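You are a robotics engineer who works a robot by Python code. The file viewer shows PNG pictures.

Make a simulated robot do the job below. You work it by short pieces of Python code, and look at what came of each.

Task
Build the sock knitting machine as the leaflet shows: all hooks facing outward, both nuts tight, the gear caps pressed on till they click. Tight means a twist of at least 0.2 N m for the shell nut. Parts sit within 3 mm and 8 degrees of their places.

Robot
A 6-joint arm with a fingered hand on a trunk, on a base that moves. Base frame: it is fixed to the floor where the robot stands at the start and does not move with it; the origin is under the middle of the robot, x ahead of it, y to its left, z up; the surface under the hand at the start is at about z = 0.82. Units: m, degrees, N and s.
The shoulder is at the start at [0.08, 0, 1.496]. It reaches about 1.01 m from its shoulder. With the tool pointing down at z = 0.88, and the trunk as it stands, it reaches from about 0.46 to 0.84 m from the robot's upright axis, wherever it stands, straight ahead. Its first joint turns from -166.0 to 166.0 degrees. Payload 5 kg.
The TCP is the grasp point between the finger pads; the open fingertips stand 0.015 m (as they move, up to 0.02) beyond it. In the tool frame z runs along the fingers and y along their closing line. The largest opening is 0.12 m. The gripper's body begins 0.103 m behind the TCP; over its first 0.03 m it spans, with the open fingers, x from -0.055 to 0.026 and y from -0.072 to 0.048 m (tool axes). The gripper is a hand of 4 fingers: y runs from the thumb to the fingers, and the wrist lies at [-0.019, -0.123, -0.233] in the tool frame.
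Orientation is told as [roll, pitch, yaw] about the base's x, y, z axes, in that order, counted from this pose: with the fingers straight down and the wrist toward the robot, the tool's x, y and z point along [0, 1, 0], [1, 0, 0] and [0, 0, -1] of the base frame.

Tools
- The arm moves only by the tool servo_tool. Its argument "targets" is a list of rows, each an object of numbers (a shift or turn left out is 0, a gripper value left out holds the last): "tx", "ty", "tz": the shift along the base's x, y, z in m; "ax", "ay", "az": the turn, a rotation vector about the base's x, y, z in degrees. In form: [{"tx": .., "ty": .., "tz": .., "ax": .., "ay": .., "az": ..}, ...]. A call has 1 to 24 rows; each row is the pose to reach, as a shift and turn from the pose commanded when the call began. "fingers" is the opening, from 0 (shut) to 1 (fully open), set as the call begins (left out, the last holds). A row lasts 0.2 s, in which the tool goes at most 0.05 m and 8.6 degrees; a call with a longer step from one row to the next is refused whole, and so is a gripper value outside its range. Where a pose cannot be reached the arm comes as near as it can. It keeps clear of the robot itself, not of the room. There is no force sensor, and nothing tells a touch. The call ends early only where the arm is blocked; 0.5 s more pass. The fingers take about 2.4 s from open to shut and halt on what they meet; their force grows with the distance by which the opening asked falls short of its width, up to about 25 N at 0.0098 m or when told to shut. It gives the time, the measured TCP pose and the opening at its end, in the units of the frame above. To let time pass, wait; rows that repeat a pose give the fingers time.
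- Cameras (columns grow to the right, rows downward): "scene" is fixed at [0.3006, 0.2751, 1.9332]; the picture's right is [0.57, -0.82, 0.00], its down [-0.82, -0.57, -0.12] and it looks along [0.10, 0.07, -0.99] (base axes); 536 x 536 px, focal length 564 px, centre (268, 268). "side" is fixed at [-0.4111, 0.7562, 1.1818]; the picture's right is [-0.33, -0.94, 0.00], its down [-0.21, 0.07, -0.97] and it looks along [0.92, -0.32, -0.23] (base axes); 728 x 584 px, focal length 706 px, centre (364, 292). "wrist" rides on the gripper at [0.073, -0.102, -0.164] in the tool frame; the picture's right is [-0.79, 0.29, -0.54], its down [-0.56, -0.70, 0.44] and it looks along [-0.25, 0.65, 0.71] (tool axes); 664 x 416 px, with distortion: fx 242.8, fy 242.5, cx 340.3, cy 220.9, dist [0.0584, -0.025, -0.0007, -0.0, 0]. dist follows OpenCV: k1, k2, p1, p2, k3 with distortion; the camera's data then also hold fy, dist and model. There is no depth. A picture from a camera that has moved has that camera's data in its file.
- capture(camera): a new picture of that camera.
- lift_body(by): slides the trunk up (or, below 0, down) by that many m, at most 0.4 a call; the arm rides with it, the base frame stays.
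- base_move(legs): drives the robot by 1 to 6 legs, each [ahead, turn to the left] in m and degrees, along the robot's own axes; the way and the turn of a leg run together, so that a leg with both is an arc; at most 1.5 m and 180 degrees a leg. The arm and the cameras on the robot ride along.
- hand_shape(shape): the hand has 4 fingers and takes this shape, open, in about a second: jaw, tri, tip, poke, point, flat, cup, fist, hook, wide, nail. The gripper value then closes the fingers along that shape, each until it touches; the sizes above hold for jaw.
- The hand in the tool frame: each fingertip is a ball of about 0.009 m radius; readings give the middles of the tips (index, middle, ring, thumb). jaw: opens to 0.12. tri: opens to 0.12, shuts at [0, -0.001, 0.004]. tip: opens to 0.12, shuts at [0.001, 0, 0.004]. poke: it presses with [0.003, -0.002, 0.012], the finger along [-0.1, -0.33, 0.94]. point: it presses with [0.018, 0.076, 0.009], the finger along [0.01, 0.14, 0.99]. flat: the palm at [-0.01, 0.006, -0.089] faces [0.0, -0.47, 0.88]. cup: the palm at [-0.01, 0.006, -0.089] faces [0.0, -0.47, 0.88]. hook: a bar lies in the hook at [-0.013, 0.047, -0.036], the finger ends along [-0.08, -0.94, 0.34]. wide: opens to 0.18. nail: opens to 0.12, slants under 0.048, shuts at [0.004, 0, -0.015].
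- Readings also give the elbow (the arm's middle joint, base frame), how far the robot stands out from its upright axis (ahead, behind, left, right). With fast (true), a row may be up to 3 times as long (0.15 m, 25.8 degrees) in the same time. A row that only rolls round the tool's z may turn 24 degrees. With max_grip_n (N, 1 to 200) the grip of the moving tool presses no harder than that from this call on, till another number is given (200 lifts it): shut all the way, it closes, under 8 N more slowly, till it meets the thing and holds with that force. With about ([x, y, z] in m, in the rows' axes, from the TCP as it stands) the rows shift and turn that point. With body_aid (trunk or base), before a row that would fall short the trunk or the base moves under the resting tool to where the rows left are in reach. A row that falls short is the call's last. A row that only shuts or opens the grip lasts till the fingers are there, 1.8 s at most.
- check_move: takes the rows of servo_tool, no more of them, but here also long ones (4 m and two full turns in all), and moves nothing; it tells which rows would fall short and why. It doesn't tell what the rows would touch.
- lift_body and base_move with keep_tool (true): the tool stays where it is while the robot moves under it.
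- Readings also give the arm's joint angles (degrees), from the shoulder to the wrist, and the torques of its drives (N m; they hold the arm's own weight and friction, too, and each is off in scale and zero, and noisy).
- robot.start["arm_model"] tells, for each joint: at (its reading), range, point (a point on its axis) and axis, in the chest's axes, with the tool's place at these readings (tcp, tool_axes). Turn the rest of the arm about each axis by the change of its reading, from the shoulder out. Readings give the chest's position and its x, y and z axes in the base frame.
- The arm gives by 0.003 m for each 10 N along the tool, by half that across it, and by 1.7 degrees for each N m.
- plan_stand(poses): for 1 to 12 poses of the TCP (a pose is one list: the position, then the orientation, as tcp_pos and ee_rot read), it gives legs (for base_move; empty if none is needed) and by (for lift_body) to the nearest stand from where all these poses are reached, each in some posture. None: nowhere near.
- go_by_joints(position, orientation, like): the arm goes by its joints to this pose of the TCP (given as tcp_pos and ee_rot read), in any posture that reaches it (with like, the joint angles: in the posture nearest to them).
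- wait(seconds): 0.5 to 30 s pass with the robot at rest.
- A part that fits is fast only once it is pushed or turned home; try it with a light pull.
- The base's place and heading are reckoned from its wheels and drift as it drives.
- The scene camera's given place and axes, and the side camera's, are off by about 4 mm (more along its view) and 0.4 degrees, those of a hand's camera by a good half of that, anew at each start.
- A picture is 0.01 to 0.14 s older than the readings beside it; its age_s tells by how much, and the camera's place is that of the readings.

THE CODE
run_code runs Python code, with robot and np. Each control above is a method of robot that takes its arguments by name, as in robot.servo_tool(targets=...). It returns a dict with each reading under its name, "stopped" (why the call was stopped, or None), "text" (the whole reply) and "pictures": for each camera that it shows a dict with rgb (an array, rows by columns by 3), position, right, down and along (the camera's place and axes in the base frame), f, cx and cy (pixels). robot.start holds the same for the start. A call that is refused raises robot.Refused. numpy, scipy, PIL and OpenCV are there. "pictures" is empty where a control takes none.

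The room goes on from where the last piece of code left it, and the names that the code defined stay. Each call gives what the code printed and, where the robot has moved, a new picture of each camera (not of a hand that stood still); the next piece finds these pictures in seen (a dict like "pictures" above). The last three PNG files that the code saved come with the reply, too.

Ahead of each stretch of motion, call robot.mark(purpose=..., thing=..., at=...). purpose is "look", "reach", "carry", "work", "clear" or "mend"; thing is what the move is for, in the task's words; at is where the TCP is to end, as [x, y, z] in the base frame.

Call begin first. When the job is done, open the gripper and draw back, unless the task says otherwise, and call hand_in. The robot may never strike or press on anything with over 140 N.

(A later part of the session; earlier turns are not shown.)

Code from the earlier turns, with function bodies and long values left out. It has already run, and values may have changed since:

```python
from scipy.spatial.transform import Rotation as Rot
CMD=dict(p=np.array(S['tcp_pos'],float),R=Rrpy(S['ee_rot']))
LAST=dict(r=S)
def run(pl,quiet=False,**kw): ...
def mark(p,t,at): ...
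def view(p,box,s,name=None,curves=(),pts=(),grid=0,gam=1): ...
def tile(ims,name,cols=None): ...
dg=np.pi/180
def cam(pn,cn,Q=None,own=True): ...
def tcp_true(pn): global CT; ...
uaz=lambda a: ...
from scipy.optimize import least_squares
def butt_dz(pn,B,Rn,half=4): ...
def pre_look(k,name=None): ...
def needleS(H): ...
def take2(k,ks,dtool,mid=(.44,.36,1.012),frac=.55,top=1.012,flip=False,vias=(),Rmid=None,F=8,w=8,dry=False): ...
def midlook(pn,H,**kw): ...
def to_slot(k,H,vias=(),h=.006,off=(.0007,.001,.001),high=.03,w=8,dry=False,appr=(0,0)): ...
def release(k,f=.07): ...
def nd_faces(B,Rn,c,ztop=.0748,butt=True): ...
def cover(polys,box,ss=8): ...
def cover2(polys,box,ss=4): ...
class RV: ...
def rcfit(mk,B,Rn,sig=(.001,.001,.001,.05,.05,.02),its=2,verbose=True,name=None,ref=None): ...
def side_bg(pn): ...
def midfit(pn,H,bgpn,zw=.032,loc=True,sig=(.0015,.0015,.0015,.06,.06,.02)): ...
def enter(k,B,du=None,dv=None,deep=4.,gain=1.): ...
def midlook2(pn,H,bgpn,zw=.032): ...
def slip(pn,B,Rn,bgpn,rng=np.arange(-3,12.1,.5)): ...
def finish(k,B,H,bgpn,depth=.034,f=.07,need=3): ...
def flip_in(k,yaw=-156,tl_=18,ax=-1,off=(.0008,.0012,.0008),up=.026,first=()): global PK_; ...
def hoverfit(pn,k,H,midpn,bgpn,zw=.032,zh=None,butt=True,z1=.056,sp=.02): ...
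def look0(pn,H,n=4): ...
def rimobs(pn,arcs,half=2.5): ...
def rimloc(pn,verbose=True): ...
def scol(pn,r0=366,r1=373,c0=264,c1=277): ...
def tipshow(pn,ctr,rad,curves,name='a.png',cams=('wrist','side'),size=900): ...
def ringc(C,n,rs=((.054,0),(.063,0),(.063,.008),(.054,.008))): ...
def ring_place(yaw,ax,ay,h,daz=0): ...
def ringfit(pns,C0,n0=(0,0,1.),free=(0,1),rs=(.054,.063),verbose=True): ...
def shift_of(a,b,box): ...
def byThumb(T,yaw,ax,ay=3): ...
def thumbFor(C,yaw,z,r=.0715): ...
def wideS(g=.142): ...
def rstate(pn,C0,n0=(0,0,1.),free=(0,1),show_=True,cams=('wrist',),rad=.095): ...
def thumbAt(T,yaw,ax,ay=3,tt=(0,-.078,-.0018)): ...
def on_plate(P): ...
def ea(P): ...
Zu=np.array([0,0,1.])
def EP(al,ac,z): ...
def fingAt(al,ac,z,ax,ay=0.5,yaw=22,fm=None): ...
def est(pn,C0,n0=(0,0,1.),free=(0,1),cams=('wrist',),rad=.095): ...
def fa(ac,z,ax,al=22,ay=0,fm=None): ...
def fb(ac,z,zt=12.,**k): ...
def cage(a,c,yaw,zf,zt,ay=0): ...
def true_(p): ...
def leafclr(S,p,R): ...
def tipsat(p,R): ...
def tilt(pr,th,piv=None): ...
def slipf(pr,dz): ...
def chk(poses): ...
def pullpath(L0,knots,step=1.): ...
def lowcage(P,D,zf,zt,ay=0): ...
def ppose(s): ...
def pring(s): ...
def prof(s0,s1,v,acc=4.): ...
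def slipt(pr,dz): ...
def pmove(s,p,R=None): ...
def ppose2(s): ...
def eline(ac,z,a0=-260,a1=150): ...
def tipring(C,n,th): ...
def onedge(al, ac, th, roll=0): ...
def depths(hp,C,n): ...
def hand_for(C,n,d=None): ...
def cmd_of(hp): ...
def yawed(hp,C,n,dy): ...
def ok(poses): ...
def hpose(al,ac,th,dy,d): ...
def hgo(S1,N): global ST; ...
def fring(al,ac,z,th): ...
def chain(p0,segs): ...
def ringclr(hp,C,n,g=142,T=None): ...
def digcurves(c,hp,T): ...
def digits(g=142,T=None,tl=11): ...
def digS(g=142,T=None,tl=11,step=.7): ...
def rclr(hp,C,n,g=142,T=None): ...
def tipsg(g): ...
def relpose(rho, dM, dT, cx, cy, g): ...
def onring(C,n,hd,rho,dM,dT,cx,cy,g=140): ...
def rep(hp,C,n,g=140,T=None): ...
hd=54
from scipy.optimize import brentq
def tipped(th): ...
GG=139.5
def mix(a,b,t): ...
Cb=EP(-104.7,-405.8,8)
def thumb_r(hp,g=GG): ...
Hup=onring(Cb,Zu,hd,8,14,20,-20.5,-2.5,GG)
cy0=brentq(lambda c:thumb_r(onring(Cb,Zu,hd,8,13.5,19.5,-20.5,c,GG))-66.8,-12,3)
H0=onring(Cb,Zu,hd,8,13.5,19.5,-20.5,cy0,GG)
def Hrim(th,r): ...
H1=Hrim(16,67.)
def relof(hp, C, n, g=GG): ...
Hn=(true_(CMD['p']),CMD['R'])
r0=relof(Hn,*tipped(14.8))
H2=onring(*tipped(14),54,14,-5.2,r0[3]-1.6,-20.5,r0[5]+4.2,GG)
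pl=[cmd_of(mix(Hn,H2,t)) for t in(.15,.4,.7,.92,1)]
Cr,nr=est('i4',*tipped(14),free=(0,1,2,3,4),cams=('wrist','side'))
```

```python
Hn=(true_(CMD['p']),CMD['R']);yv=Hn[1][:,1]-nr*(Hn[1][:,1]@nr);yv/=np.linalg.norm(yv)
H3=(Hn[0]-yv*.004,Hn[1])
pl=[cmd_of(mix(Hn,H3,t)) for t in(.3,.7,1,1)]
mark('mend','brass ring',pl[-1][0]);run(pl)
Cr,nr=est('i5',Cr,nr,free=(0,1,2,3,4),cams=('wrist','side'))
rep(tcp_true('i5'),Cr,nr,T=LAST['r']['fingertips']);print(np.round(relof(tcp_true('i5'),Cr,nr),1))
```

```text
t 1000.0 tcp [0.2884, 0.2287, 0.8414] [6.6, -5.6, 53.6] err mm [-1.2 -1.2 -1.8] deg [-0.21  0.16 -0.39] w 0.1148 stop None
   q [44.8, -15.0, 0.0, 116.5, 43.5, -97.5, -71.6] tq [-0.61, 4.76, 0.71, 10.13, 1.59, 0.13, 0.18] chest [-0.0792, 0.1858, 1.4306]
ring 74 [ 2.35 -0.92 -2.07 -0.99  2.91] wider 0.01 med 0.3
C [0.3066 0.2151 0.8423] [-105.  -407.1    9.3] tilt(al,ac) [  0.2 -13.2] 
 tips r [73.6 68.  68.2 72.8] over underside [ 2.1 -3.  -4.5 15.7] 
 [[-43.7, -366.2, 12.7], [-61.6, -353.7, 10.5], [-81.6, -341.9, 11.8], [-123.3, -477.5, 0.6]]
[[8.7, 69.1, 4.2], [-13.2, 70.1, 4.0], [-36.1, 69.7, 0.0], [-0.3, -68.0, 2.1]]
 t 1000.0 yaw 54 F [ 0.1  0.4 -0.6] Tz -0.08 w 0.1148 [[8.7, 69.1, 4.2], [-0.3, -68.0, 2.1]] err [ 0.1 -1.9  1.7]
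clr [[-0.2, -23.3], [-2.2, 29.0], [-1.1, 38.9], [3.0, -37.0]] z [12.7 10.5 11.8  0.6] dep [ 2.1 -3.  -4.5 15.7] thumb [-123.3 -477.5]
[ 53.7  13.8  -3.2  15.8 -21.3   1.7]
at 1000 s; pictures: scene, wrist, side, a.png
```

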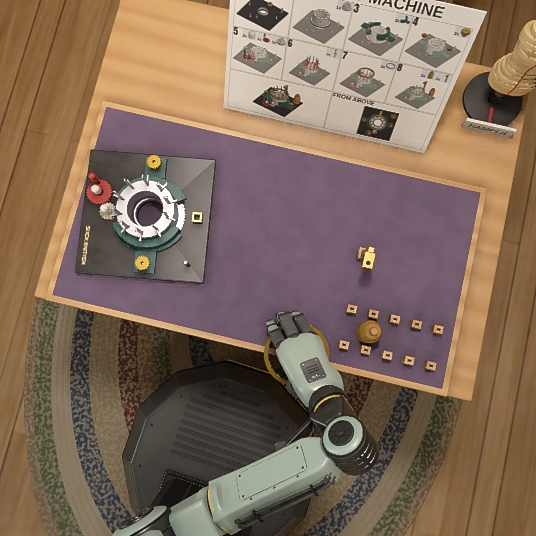

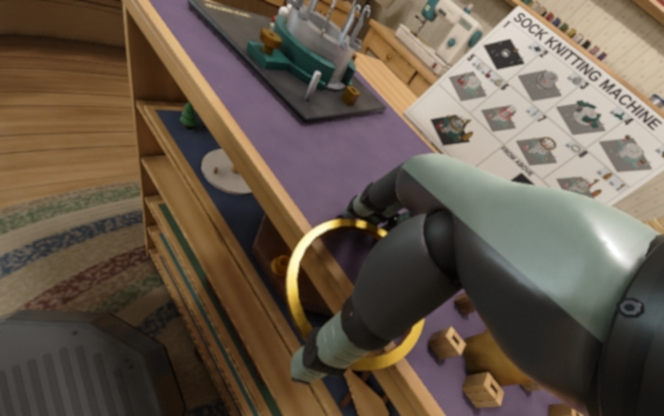

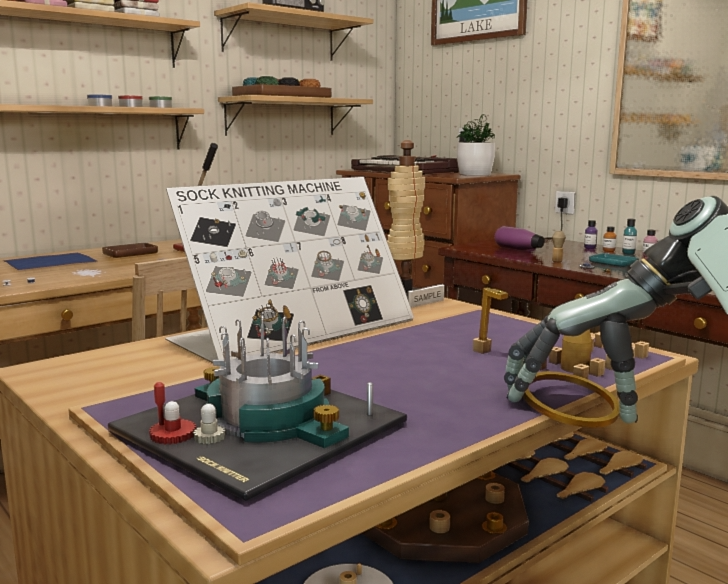

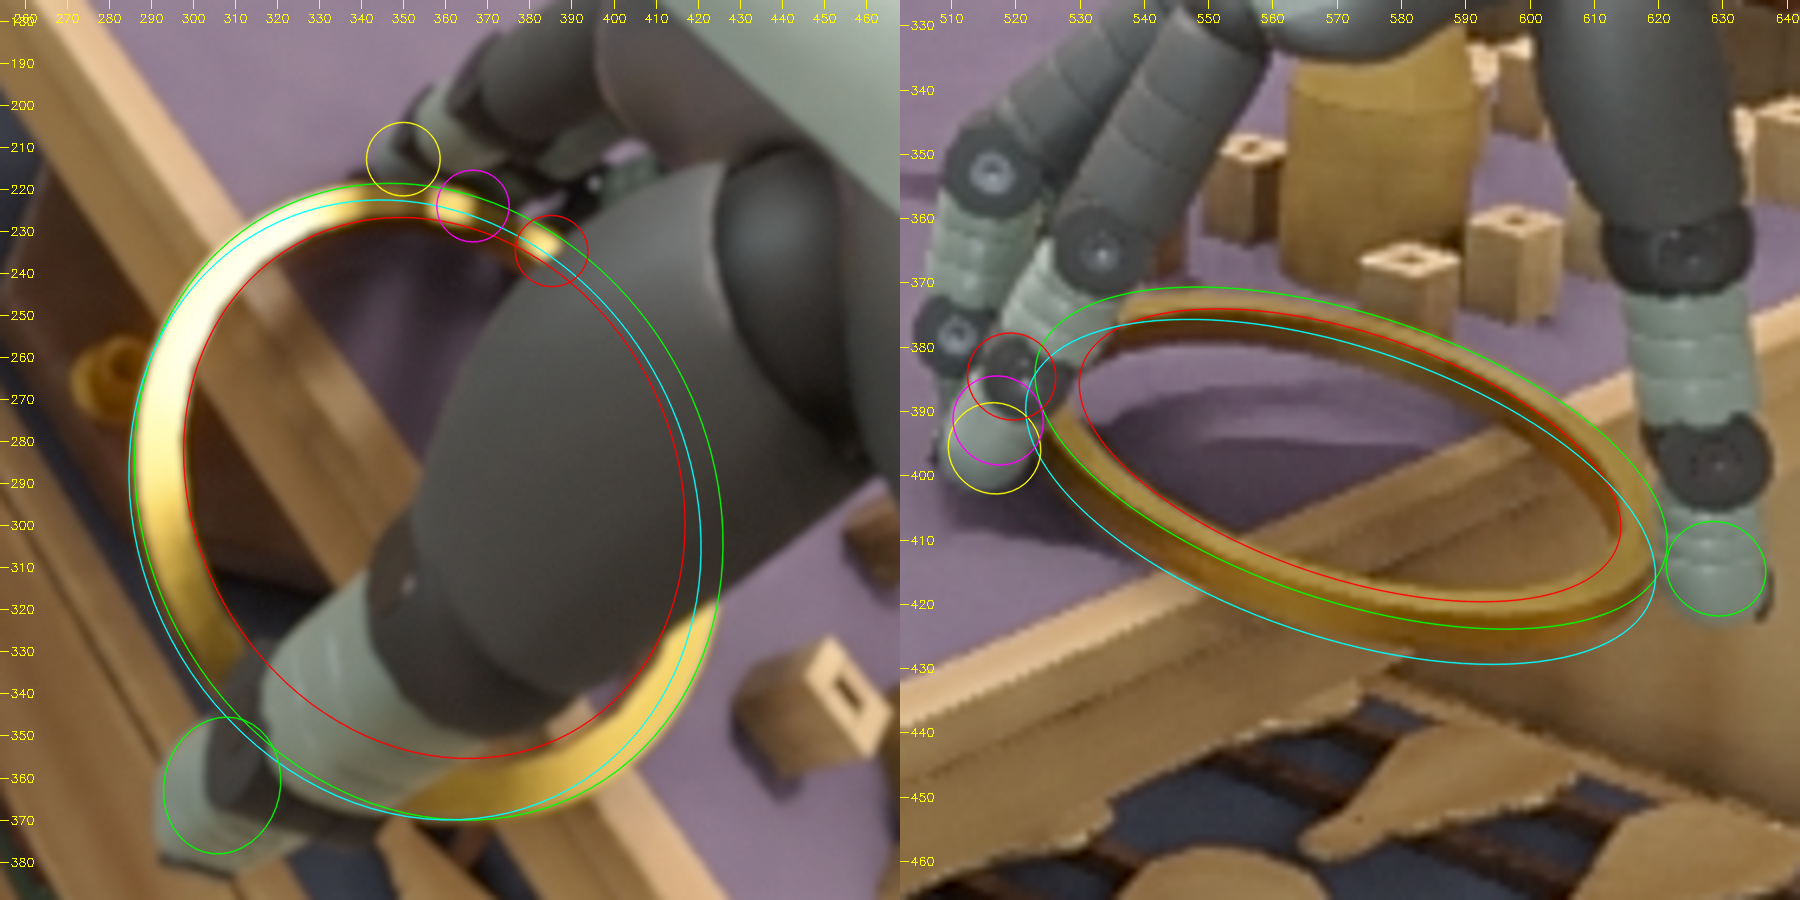

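```python
Hn=(true_(CMD['p']),CMD['R']);Tg=tipsg(GG);Fp=(Tg[1]*.6+Tg[2]*.4)
def about(H,pt,rv,sh=np.zeros(3)):
    R2=H[1]@Rot.from_rotvec(np.array(rv)*dg).as_matrix();return H[0]+H[1]@pt-R2@pt+sh,R2
H4=about(Hn,Fp,(-10.7,1.5,0),-uaz(54)*.0006+Zu*.0003)
Ht=tcp_true('i5');rep(about(Ht,Fp,(-10.7,1.5,0),-uaz(54)*.0006+Zu*.0003),Cr,nr,GG);print(np.round(relof(about(Ht,Fp,(-10.7,1.5,0)),Cr,nr),1))
pl=[cmd_of(about(Hn,Fp,(-10.7*t,1.5*t,0),(-uaz(54)*.0006+Zu*.0003)*min(1,3*t))) for t in(.05,.15,.3,.45,.6,.75,.88,.97,1)]
print(ok(pl))
mark('mend','brass ring',pl[-1][0]);run(pl)
Cr,nr=est('i6',Cr,nr,free=(0,1,2,3,4),cams=('wrist','side'))
rep(tcp_true('i6'),Cr,nr,T=LAST['r']['fingertips']);print(np.round(relof(tcp_true('i6'),Cr,nr),1))
```

```text
clr [[-1.2, -31.4], [-3.0, 28.7], [-2.1, 31.3], [1.1, -19.0]] z [ 14.7  10.9  11.7 -24.2] dep [ 4.  -2.5 -4.5 -8.4] thumb [-119.  -477.3]
[ 51.   15.3  -2.9  -8.8 -24.2   3.4]
every row is in reach
t 1002.2 tcp [0.2875, 0.2307, 0.8302] [8.6, -16.4, 52.0] err mm [-1.7 -1.2 -1.2] deg [ 0.08  0.21 -0.51] w 0.1147 stop None
   q [52.5, -15.3, 0.0, 109.5, 54.1, -96.9, -79.8] tq [-0.25, 4.04, 1.52, 9.29, 1.66, 0.07, 0.17] chest [-0.0792, 0.1859, 1.4306]
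ring 39 [-1.15 -0.27 -2.11 -3.36  8.85] wider -0.51 med 0.08
C [0.3054 0.2148 0.8402] [-104.8 -408.3    7.2] tilt(al,ac) [ 0.1 -3.9] 
 tips r [75.3 70.1 70.9 71.5] over underside [  9.9   6.1   5.9 -20.6] 
 [[-43.4, -364.9, 12.0], [-63.1, -352.0, 9.0], [-81.6, -341.3, 9.7], [-118.5, -476.4, -26.1]]
[[8.7, 69.1, 4.2], [-15.0, 69.5, 3.8], [-36.1, 69.7, 0.0], [-0.2, -70.3, 2.0]]
 t 1002.2 yaw 52 F [-0.   0.2  0.7] Tz -0.33 w 0.1147 [[8.7, 69.1, 4.2], [-0.2, -70.3, 2.0]] err [ 0.6 -2.2  0.7]
clr [[3.0, -37.5], [-0.8, -0.0], [0.0, -0.0], [-3.3, -7.8]] z [ 12.    9.    9.7 -26.1] dep [  9.9   6.1   5.9 -20.6] thumb [-118.5 -476.4]
[ 51.6  10.7   6.1 -20.7 -22.6  -0.3]
at 1003 s; pictures: scene, wrist, side, a.png
```

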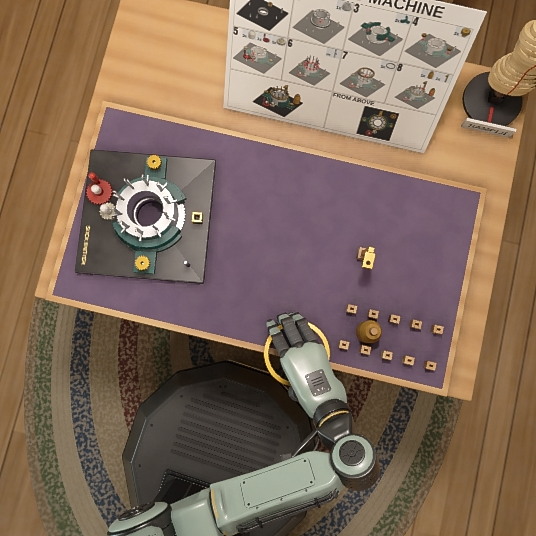

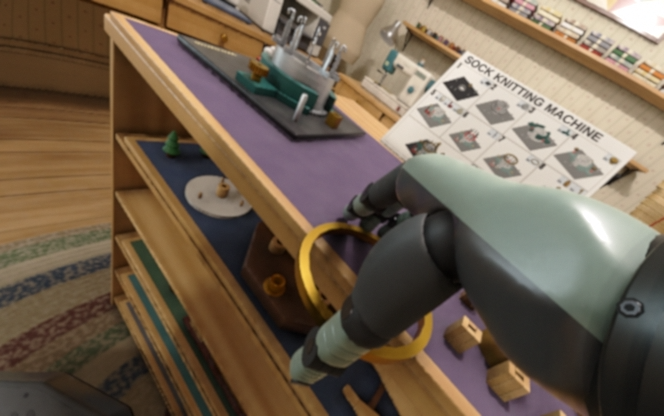

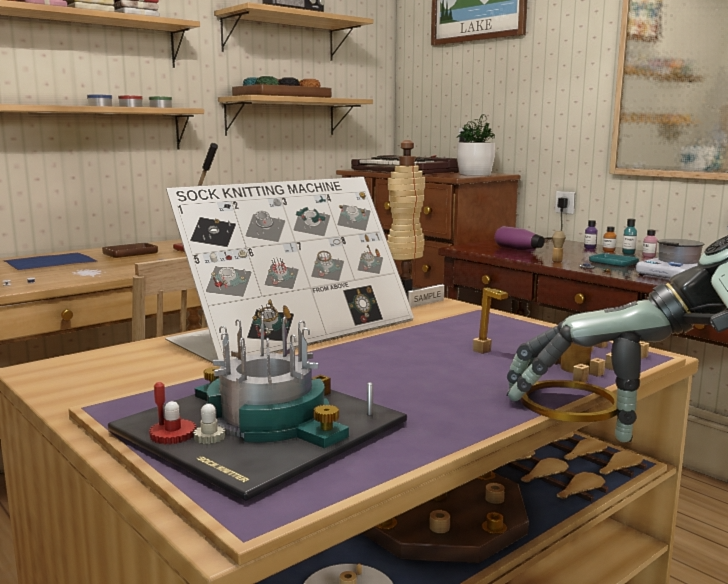

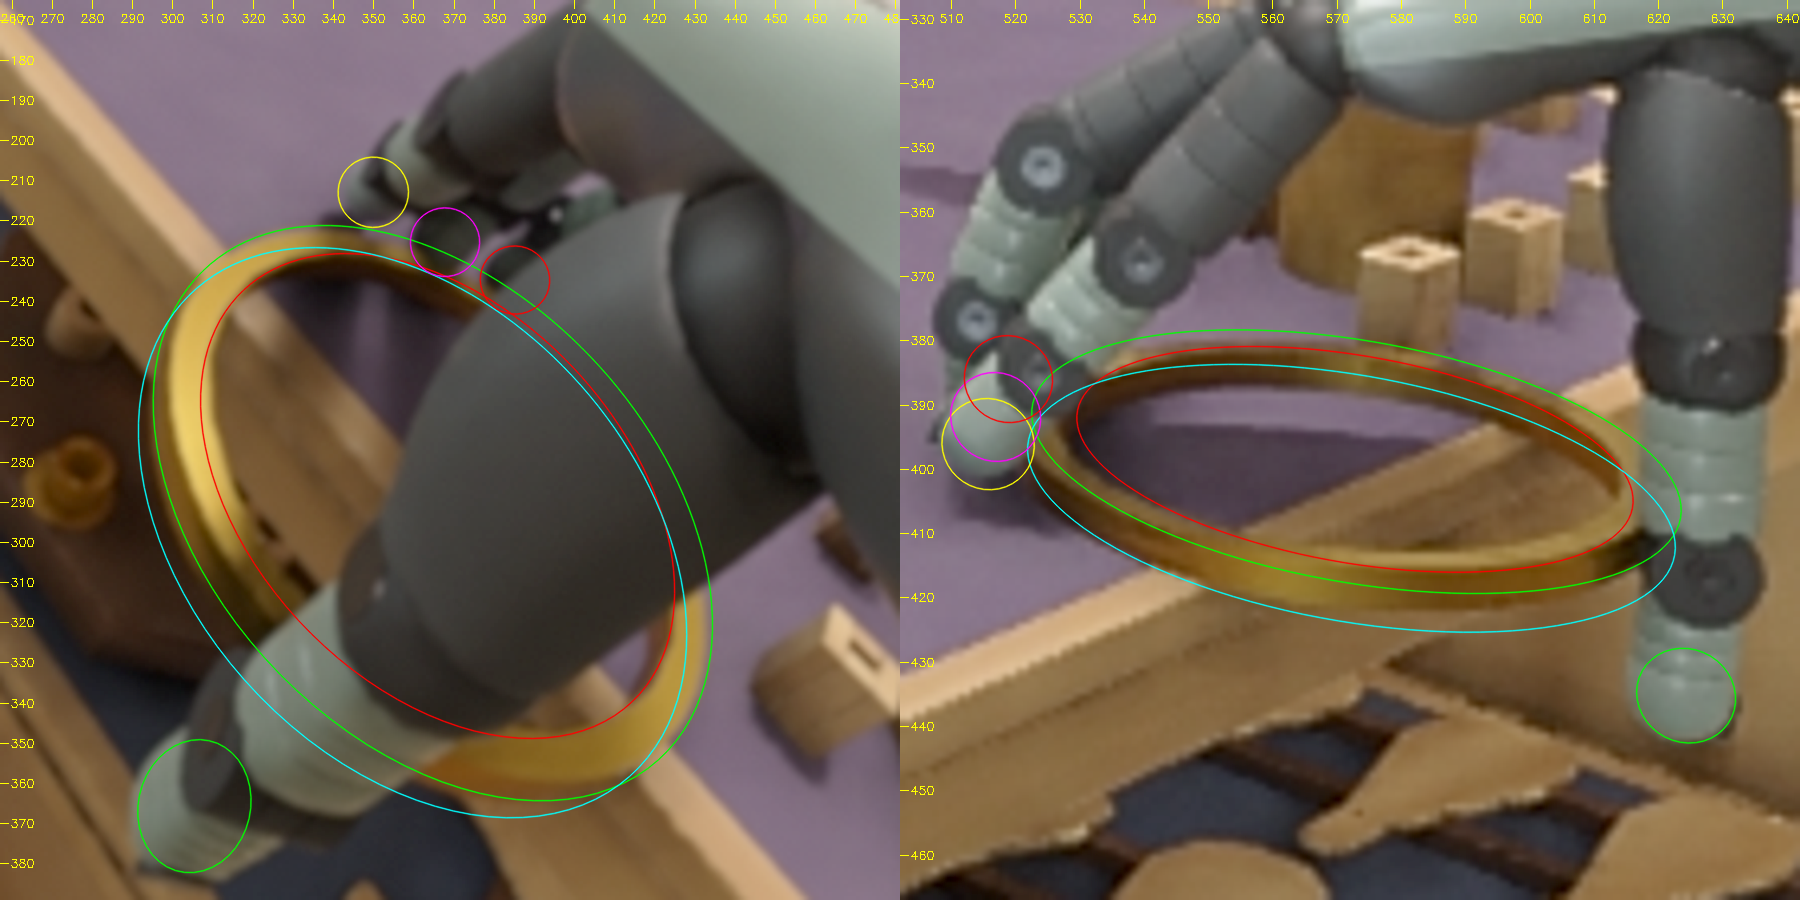

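```python
Cr,nr=est('i6b',EP(-104.7,-407,8),(0,0,1.),free=(0,1),cams=('wrist','side'))
rep(tcp_true('i6b'),Cr,nr,T=LAST['r']['fingertips'])
for cn in('wrist','side'): print(cn,ea(ringfit([('i6b',cn)],Cr,Zu,(0,1))[0]))
print(np.round(relof(tcp_true('i6b'),Cr,nr),1),np.round(relof((true_(CMD['p']),CMD['R']),Cr,nr),1))
```

```text
ring 54 [ 0.21 -0.02  0.    0.    0.  ] wider -0.72 med 0.17
C [0.3068 0.2154 0.841 ] [-104.8 -406.8    8. ] tilt(al,ac) [0. 0.] 
 tips r [74.4 68.9 69.5 70.9] over underside [ 12.    9.    9.7 -26.1] 
 [[-43.4, -364.9, 12.0], [-63.1, -352.0, 9.0], [-81.6, -341.3, 9.7], [-118.5, -476.4, -26.1]]
[[8.7, 69.1, 4.2], [-15.0, 69.5, 3.8], [-36.1, 69.7, 0.0], [-0.2, -70.3, 2.0]]
 t 1002.2 yaw 52 F [-0.   0.2  0.7] Tz -0.33 w 0.1147 [[8.7, 69.1, 4.2], [-0.2, -70.3, 2.0]] err [ 0.6 -2.2  0.7]
clr [[3.3, -38.2], [-2.0, -9.4], [-1.2, -13.5], [-2.3, -3.1]] z [ 12.    9.    9.7 -26.1] dep [ 12.    9.    9.7 -26.1] thumb [-118.5 -476.4]
ring 24 [-0.55 -0.28  0.    0.    0.  ] wider -0.7 med 0.07
wrist [-104.9 -407.4    8. ]
ring 40 [0.24 0.71 0.   0.   0.  ] wider -0.61 med 0.15
side [-104.2 -406.3    8. ]
[ 52.1   8.6   9.  -26.2 -22.9   0.1] [ 52.6   8.4  11.8 -24.2 -22.8  -0.1]
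at 1003 s; pictures: a.png
```

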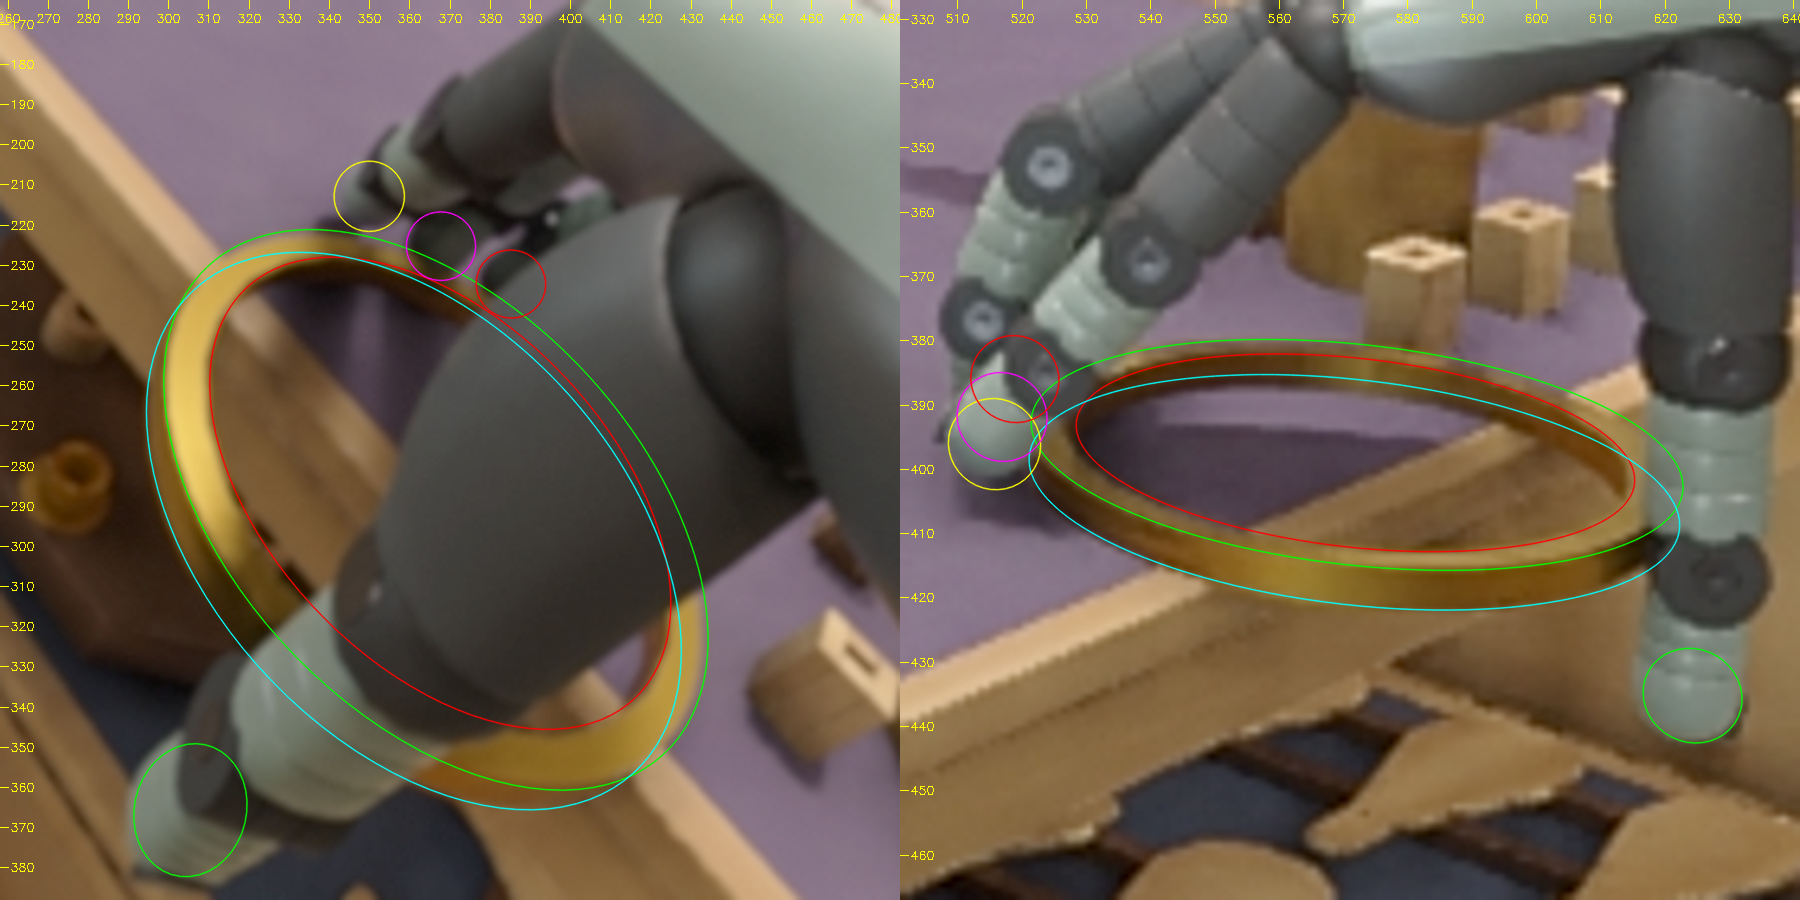

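```python
Cb=EP(-104.6,-406.9,8);GG=135.
Hn=(true_(CMD['p']),CMD['R'])
Hup=onring(Cb,Zu,hd,8,13,20.5,-20.5,-2.,140)
cy0=brentq(lambda c:thumb_r(onring(Cb,Zu,hd,8,13,19.5,-20.5,c,GG),GG)-67,-12,3);H0=onring(Cb,Zu,hd,8,13,19.5,-20.5,cy0,GG)
def Hrim(th,r,dM):
    f=lambda x:[thumb_r(onring(*tipped(th),hd,14,dM,x[0],-20.5,x[1],GG),GG)-r,rclr(onring(*tipped(th),hd,14,dM,x[0],-20.5,x[1],GG),*tipped(th),GG)[3,0]-.3]
    x=least_squares(f,[16.,-6.],diff_step=1e-3).x;return onring(*tipped(th),hd,14,dM,x[0],-20.5,x[1],GG)
H1=Hrim(17,67.,-7)
for t in(.25,.5,.75,1): rep(mix(Hn,Hup,t),Cb,Zu,140)
for t in np.linspace(0,1,5):
    hp=mix(H0,H1,t);f=lambda th:rclr(hp,*tipped(th),GG)[3,0]-.3
    th=0 if f(0)>0 else brentq(f,0,30);print(round(t,2),round(th,1),round(thumb_r(hp,GG),1),end=' ');rep(hp,*tipped(th),GG)
mark('mend','brass ring',cmd_of(H1)[0])
run([cmd_of(mix(Hn,Hup,t)) for t in(.05,.18,.38,.6,.8,.94,1)],quiet=True)
run([cmd_of(mix(Hup,H0,.6)),cmd_of(H0),cmd_of(H0)]+[cmd_of(mix(H0,H1,t)) for t in(.1,.24,.4,.56,.72,.86,.96,1)],fingers=.643)
Cr,nr=est('j0',*tipped(16.5),free=(0,1,2,3,4),cams=('wrist','side'))
rep(tcp_true('j0'),Cr,nr,T=LAST['r']['fingertips']);print(np.round(relof(tcp_true('j0'),Cr,nr,GG),1))
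```

```text
clr [[7.2, -36.1], [0.9, -27.0], [1.9, -29.3], [-2.6, -7.4]] z [ 16.   12.2  13.  -13.2] dep [ 16.   12.2  13.  -13.2] thumb [-120.1 -476.2]
clr [[8.2, -30.2], [1.8, -26.2], [3.0, -28.1], [-2.2, -7.8]] z [16.3 12.5 13.3 -2. ] dep [16.3 12.5 13.3 -2. ] thumb [-121.3 -476.4]
clr [[8.8, -30.0], [2.4, -26.4], [3.7, -27.9], [-0.8, -12.3]] z [16.5 12.7 13.6  9.2] dep [16.5 12.7 13.6  9.2] thumb [-122.2 -476.2]
clr [[9.0, -30.5], [2.5, -27.6], [4.1, -28.5], [5.3, -55.6]] z [16.8 13.  13.9 20.5] dep [16.8 13.  13.9 20.5] thumb [-123.  -475.6]
0.0 0 67.0 clr [[8.5, -31.5], [2.0, -29.2], [3.5, -29.9], [2.5, -69.1]] z [16.8 13.  13.9 19.5] dep [16.8 13.  13.9 19.5] thumb [-120.7 -471.9]
0.25 2.3 67.1 clr [[7.9, -23.2], [1.5, -14.3], [2.9, -16.2], [0.3, -67.4]] z [16.6 13.1 14.3 15.2] dep [14.4 10.4 11.1 17.3] thumb [-120.2 -472.2]
0.5 7.4 67.1 clr [[6.7, -22.1], [1.9, -0.0], [3.1, -0.0], [0.3, -74.3]] z [16.5 13.3 14.8 11. ] dep [ 9.1  4.4  4.3 17.7] thumb [-119.8 -472.3]
0.75 12.2 67.1 clr [[5.4, -18.9], [2.2, 7.8], [3.4, 10.7], [0.3, -79.0]] z [16.4 13.4 15.2  6.7] dep [ 3.9 -1.4 -2.2 17.9] thumb [-119.3 -472.4]
1.0 17.0 67.0 clr [[4.2, -19.3], [4.0, 34.7], [5.5, 37.5], [0.3, -82.0]] z [16.2 13.6 15.6  2.5] dep [-1.  -7.  -8.4 18. ] thumb [-118.8 -472.4]
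t 1007.5 tcp [0.2905, 0.2307, 0.8429] [5.1, -5.7, 53.3] err mm [-0.9 -3.6 -2.5] deg [-0.17  0.2  -0.49] w 0.1125 stop None
   q [43.8, -15.8, 0.0, 117.7, 43.1, -95.8, -71.3] tq [-1.2, 4.85, 1.03, 9.39, 1.94, 0.42, 0.14] chest [-0.0794, 0.1855, 1.4306]
ring 78 [ 1.8   0.91 -0.84 -1.3   2.89] wider -0.15 med 0.17
C [0.3059 0.2154 0.8433] [-104.4 -407.7   10.3] tilt(al,ac) [  0.1 -13.2] 
 tips r [76.7 70.7 71.5 69. ] over underside [ 1.7 -2.2 -2.2 15.4] 
 [[-41.2, -363.9, 14.0], [-59.9, -351.8, 12.9], [-78.6, -340.5, 15.6], [-118.8, -475.1, 1.9]]
[[8.7, 66.8, 4.9], [-13.6, 67.3, 4.0], [-35.1, 67.6, -0.6], [0.3, -69.0, 2.6]]
 t 1007.5 yaw 53 F [-0.4  3.4  1.9] Tz -0.03 w 0.1125 [[8.7, 66.8, 4.9], [0.3, -69.0, 2.6]] err [-1.6 -3.6  2. ]
clr [[2.7, -22.0], [0.1, 15.0], [0.8, 14.1], [0.0, -49.1]] z [14.  12.9 15.6  1.9] dep [ 1.7 -2.2 -2.2 15.4] thumb [-118.8 -475.1]
[ 53.3  12.1  -2.3  15.5 -22.   -3.8]
at 1007 s; pictures: scene, wrist, side, a.png
```

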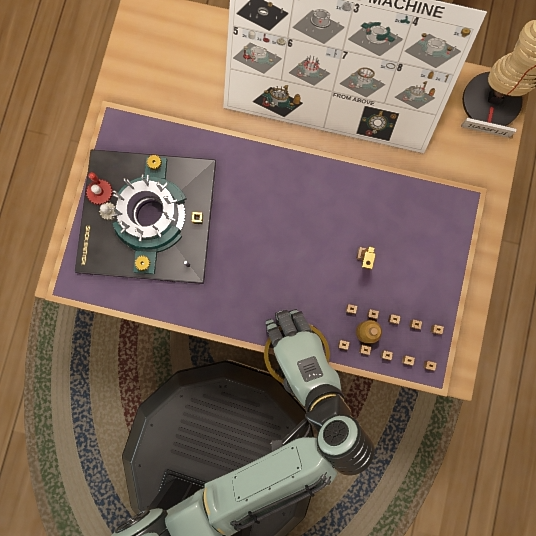

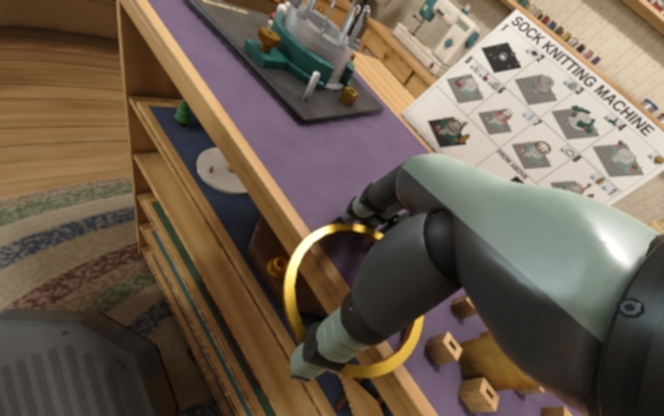

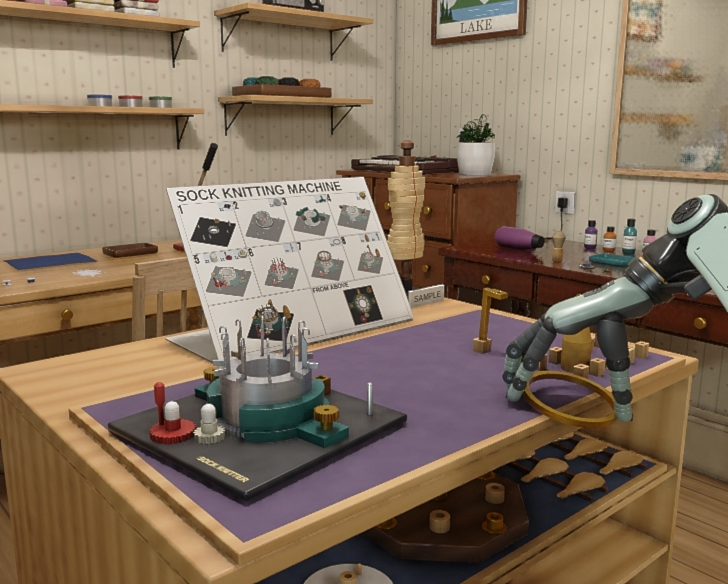

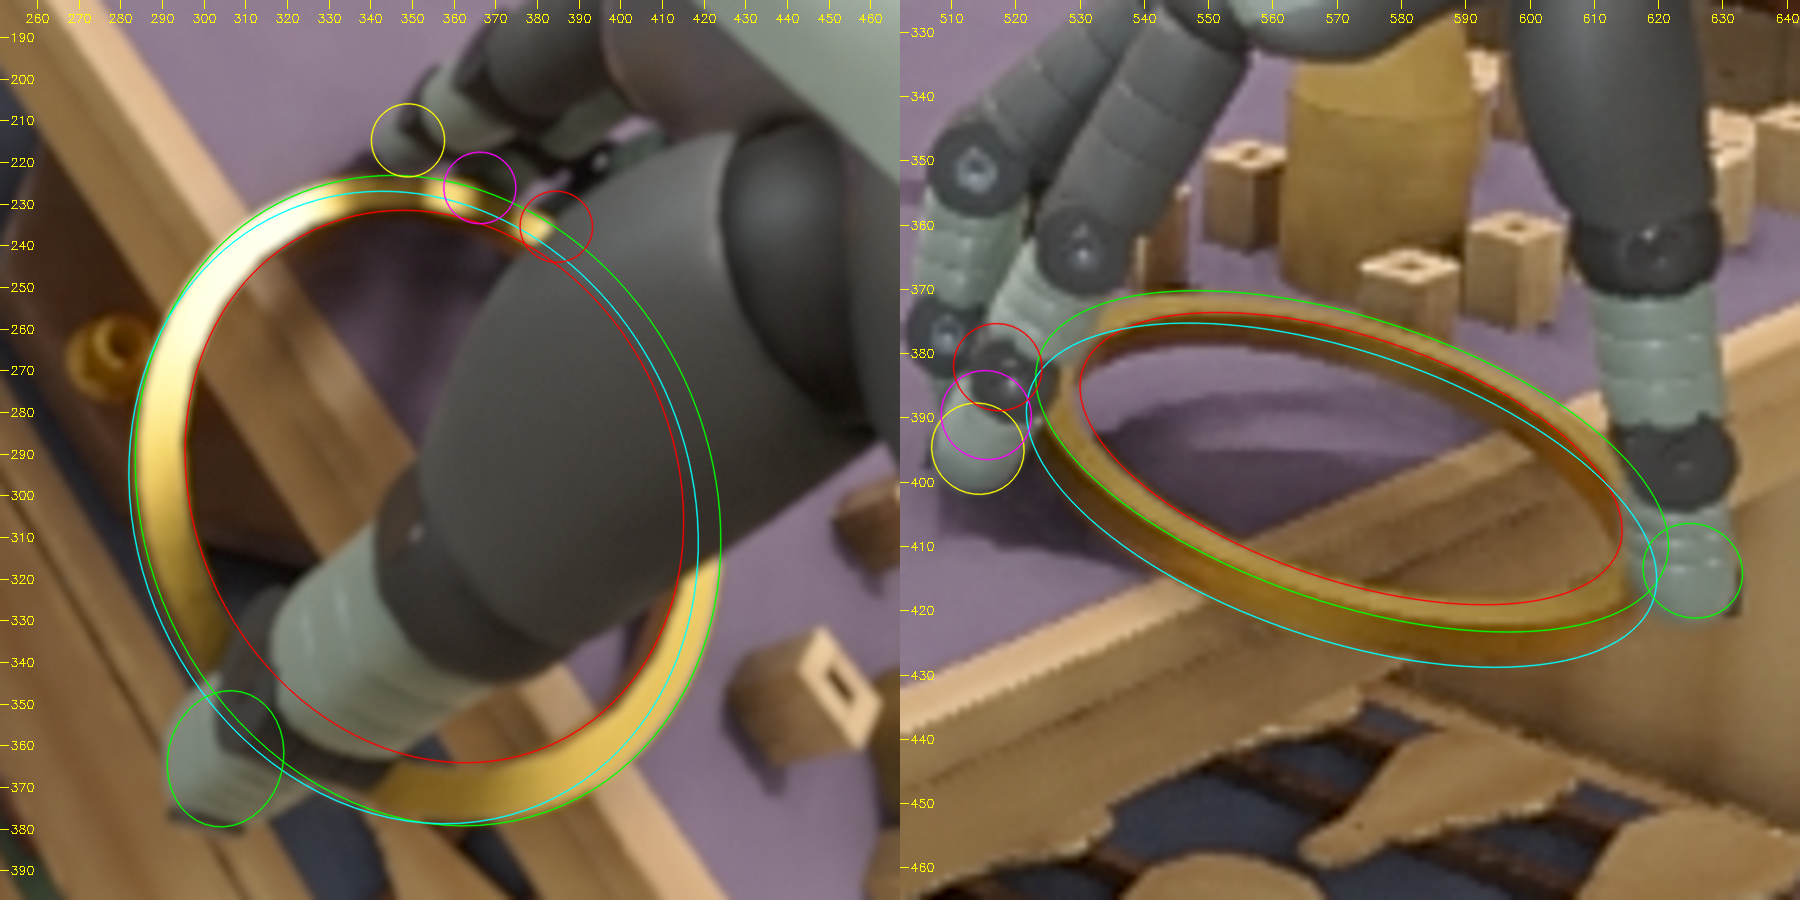

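```python
Hn=(true_(CMD['p']),CMD['R']);Tg=tipsg(GG);Fp=(Tg[1]*.6+Tg[2]*.4)
pl=[cmd_of(about(Hn,Fp,(-1.9*t,0,0),(uaz(54)*.0006-Zu*.0004)*t)) for t in(.25,.6,.9,1)]
mark('mend','brass ring',pl[-1][0]);run(pl)
Cr,nr=est('j1',*tipped(17),free=(0,1,2,3,4),cams=('wrist','side'))
rep(tcp_true('j1'),Cr,nr,T=LAST['r']['fingertips']);print(np.round(relof(tcp_true('j1'),Cr,nr,GG),1))
```

```text
t 1008.5 tcp [0.2896, 0.234, 0.8422] [5.0, -7.5, 53.1] err mm [-2.1 -1.  -0.5] deg [-0.31  0.16 -0.54] w 0.111 stop None
   q [45.0, -16.3, 0.0, 117.0, 44.8, -95.1, -72.8] tq [-0.81, 4.55, 1.02, 9.55, 1.92, 0.36, 0.14] chest [-0.0795, 0.1857, 1.4306]
ring 64 [ 1.83  2.31  0.64 -0.27 -0.11] wider -0.11 med 0.1
C [0.3058 0.2168 0.8448] [-103.1 -407.2   11.8] tilt(al,ac) [  0.3 -16.8] 
 tips r [76.  69.3 69.4 68.6] over underside [-2.6 -7.2 -8.  13.9] 
 [[-39.5, -364.3, 13.6], [-58.3, -352.2, 12.5], [-77.0, -341.0, 15.2], [-115.6, -473.4, -2.2]]
[[8.7, 66.8, 4.9], [-13.6, 67.3, 4.0], [-35.1, 67.6, -0.6], [0.1, -66.9, 2.4]]
 t 1008.5 yaw 53 F [-0.4  2.5  1.2] Tz -0.07 w 0.111 [[8.7, 66.8, 4.9], [0.1, -66.9, 2.4]] err [ 1.  -2.1  0.4]
clr [[0.6, -20.6], [1.4, 39.0], [2.0, 37.9], [-1.4, -44.5]] z [13.6 12.5 15.2 -2.2] dep [-2.6 -7.2 -8.  13.9] thumb [-115.6 -473.4]
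[ 53.1  14.1  -7.3  14.  -23.4  -2.5]
at 1009 s; pictures: scene, wrist, side, a.png
```

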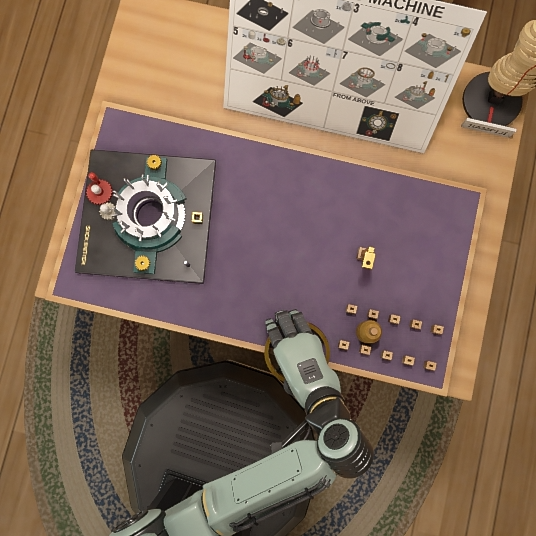

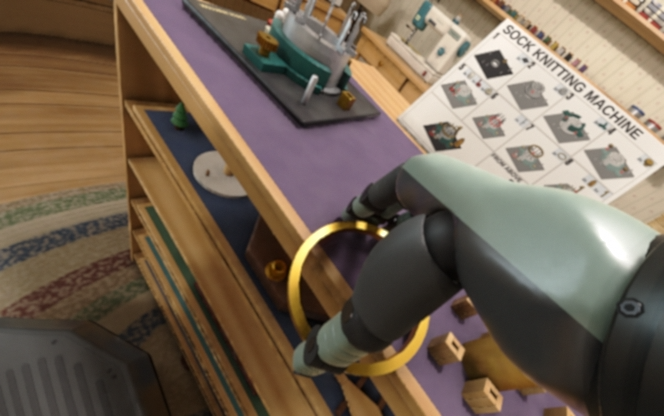

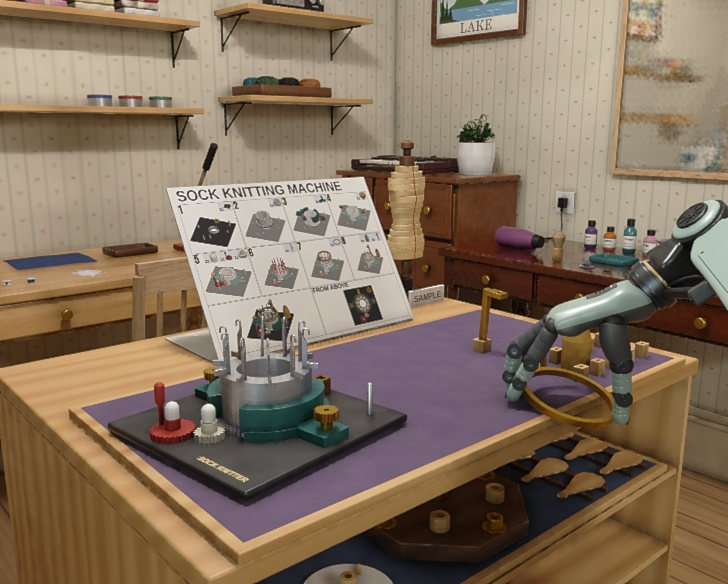

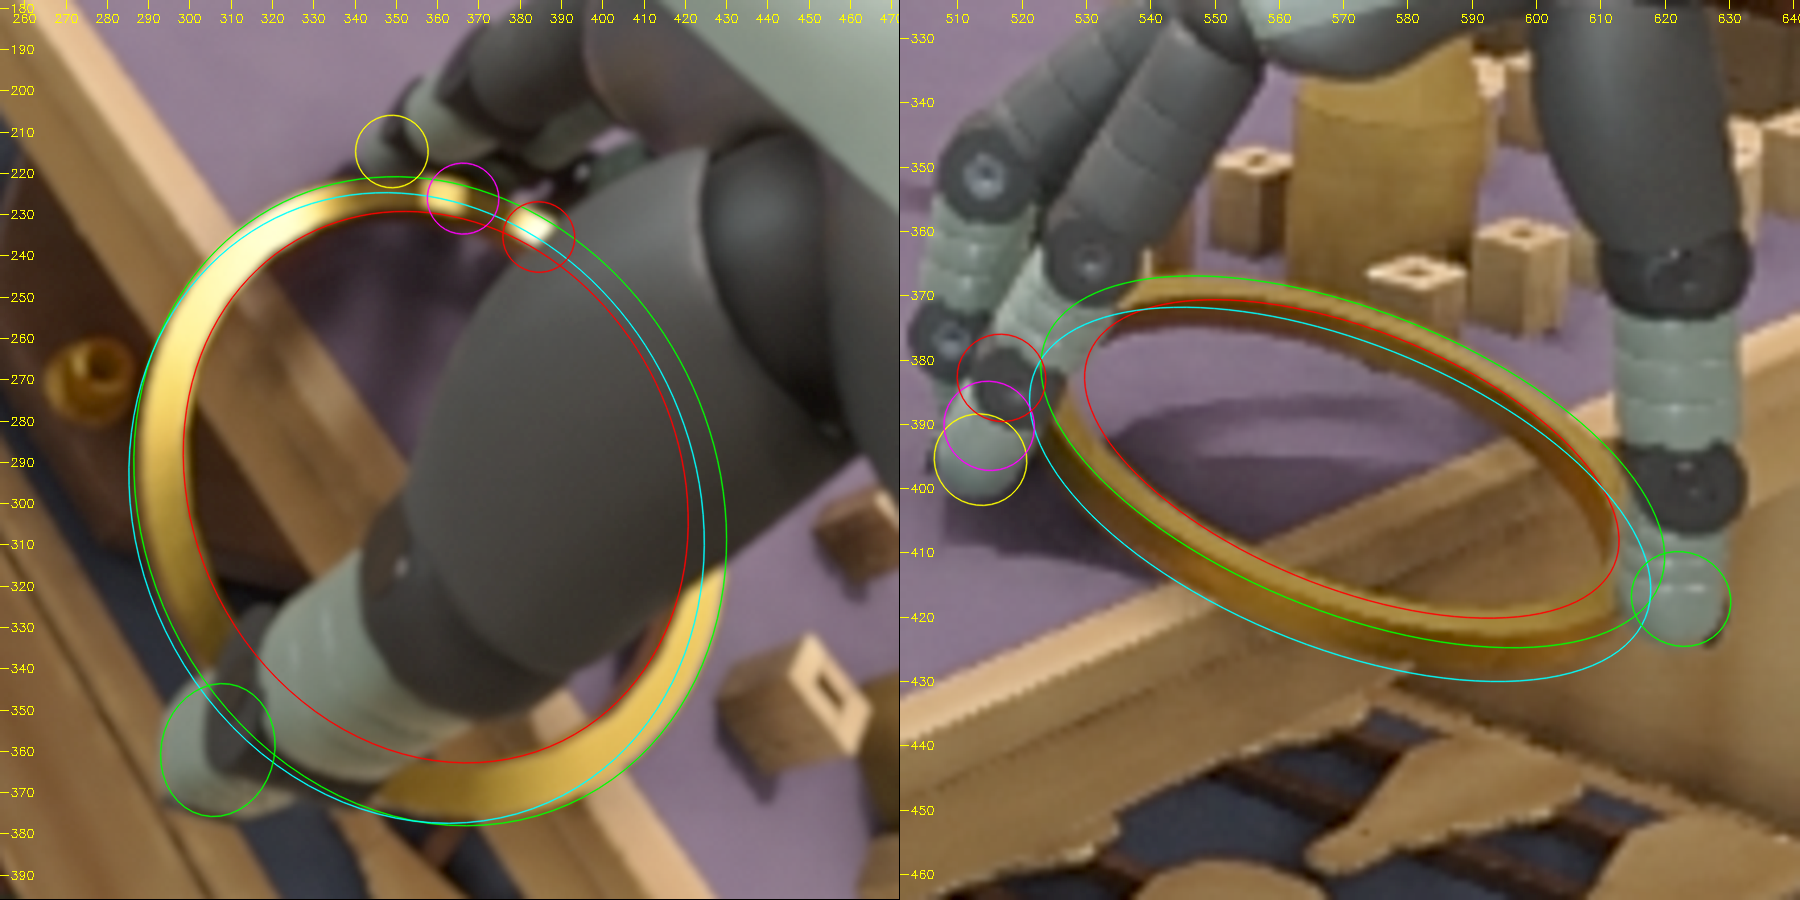

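```python
Hn=(true_(CMD['p']),CMD['R']);yv=Hn[1][:,1]-nr*(Hn[1][:,1]@nr);yv/=np.linalg.norm(yv)
pl=[cmd_of(about(Hn,Fp,(0,2*t,0),(-yv*.005+Zu*.0008)*t)) for t in(.25,.6,.9,1,1)]
mark('mend','brass ring',pl[-1][0]);run(pl)
Cr,nr=est('j2',Cr,nr,free=(0,1,2,3,4),cams=('wrist','side'))
rep(tcp_true('j2'),Cr,nr,T=LAST['r']['fingertips']);print(np.round(relof(tcp_true('j2'),Cr,nr,GG),1))
```

```text
t 1009.9 tcp [0.2883, 0.2289, 0.8424] [6.9, -7.3, 53.3] err mm [-0.6 -2.  -0.7] deg [-0.53  0.2  -0.35] w 0.1108 stop None
   q [46.0, -15.2, 0.0, 116.0, 45.4, -97.4, -72.5] tq [-0.38, 4.87, 0.97, 10.19, 1.44, 0.19, 0.24] chest [-0.0791, 0.1859, 1.4306]
ring 68 [ 1.14 -1.81 -0.66  0.03 -0.29] wider -0.07 med 0.12
C [0.307  0.215  0.8442] [-105.3 -406.8   11.2] tilt(al,ac) [  0.4 -17. ] 
 tips r [73.4 66.3 66.7 68.7] over underside [-1.  -7.9 -8.3 14.3] 
 [[-43.0, -367.0, 13.7], [-61.7, -354.3, 10.6], [-81.0, -342.6, 13.9], [-118.4, -473.1, -2.8]]
[[8.7, 66.8, 4.9], [-14.2, 67.5, 5.4], [-36.2, 67.9, -0.6], [-0.5, -64.1, 3.3]]
 t 1009.9 yaw 53 F [-0.1 -0.3 -0.8] Tz -0.22 w 0.1108 [[8.7, 66.8, 4.9], [-0.5, -64.1, 3.3]] err [-0.7 -2.   0.3]
clr [[-1.5, -22.8], [-0.5, 37.7], [0.2, 41.6], [-1.0, -45.7]] z [13.7 10.6 13.9 -2.8] dep [-1.  -7.9 -8.3 14.3] thumb [-118.4 -473.1]
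[ 53.3  16.2  -6.6  15.8 -23.4   0.5]
at 1010 s; pictures: scene, wrist, side, a.png
```

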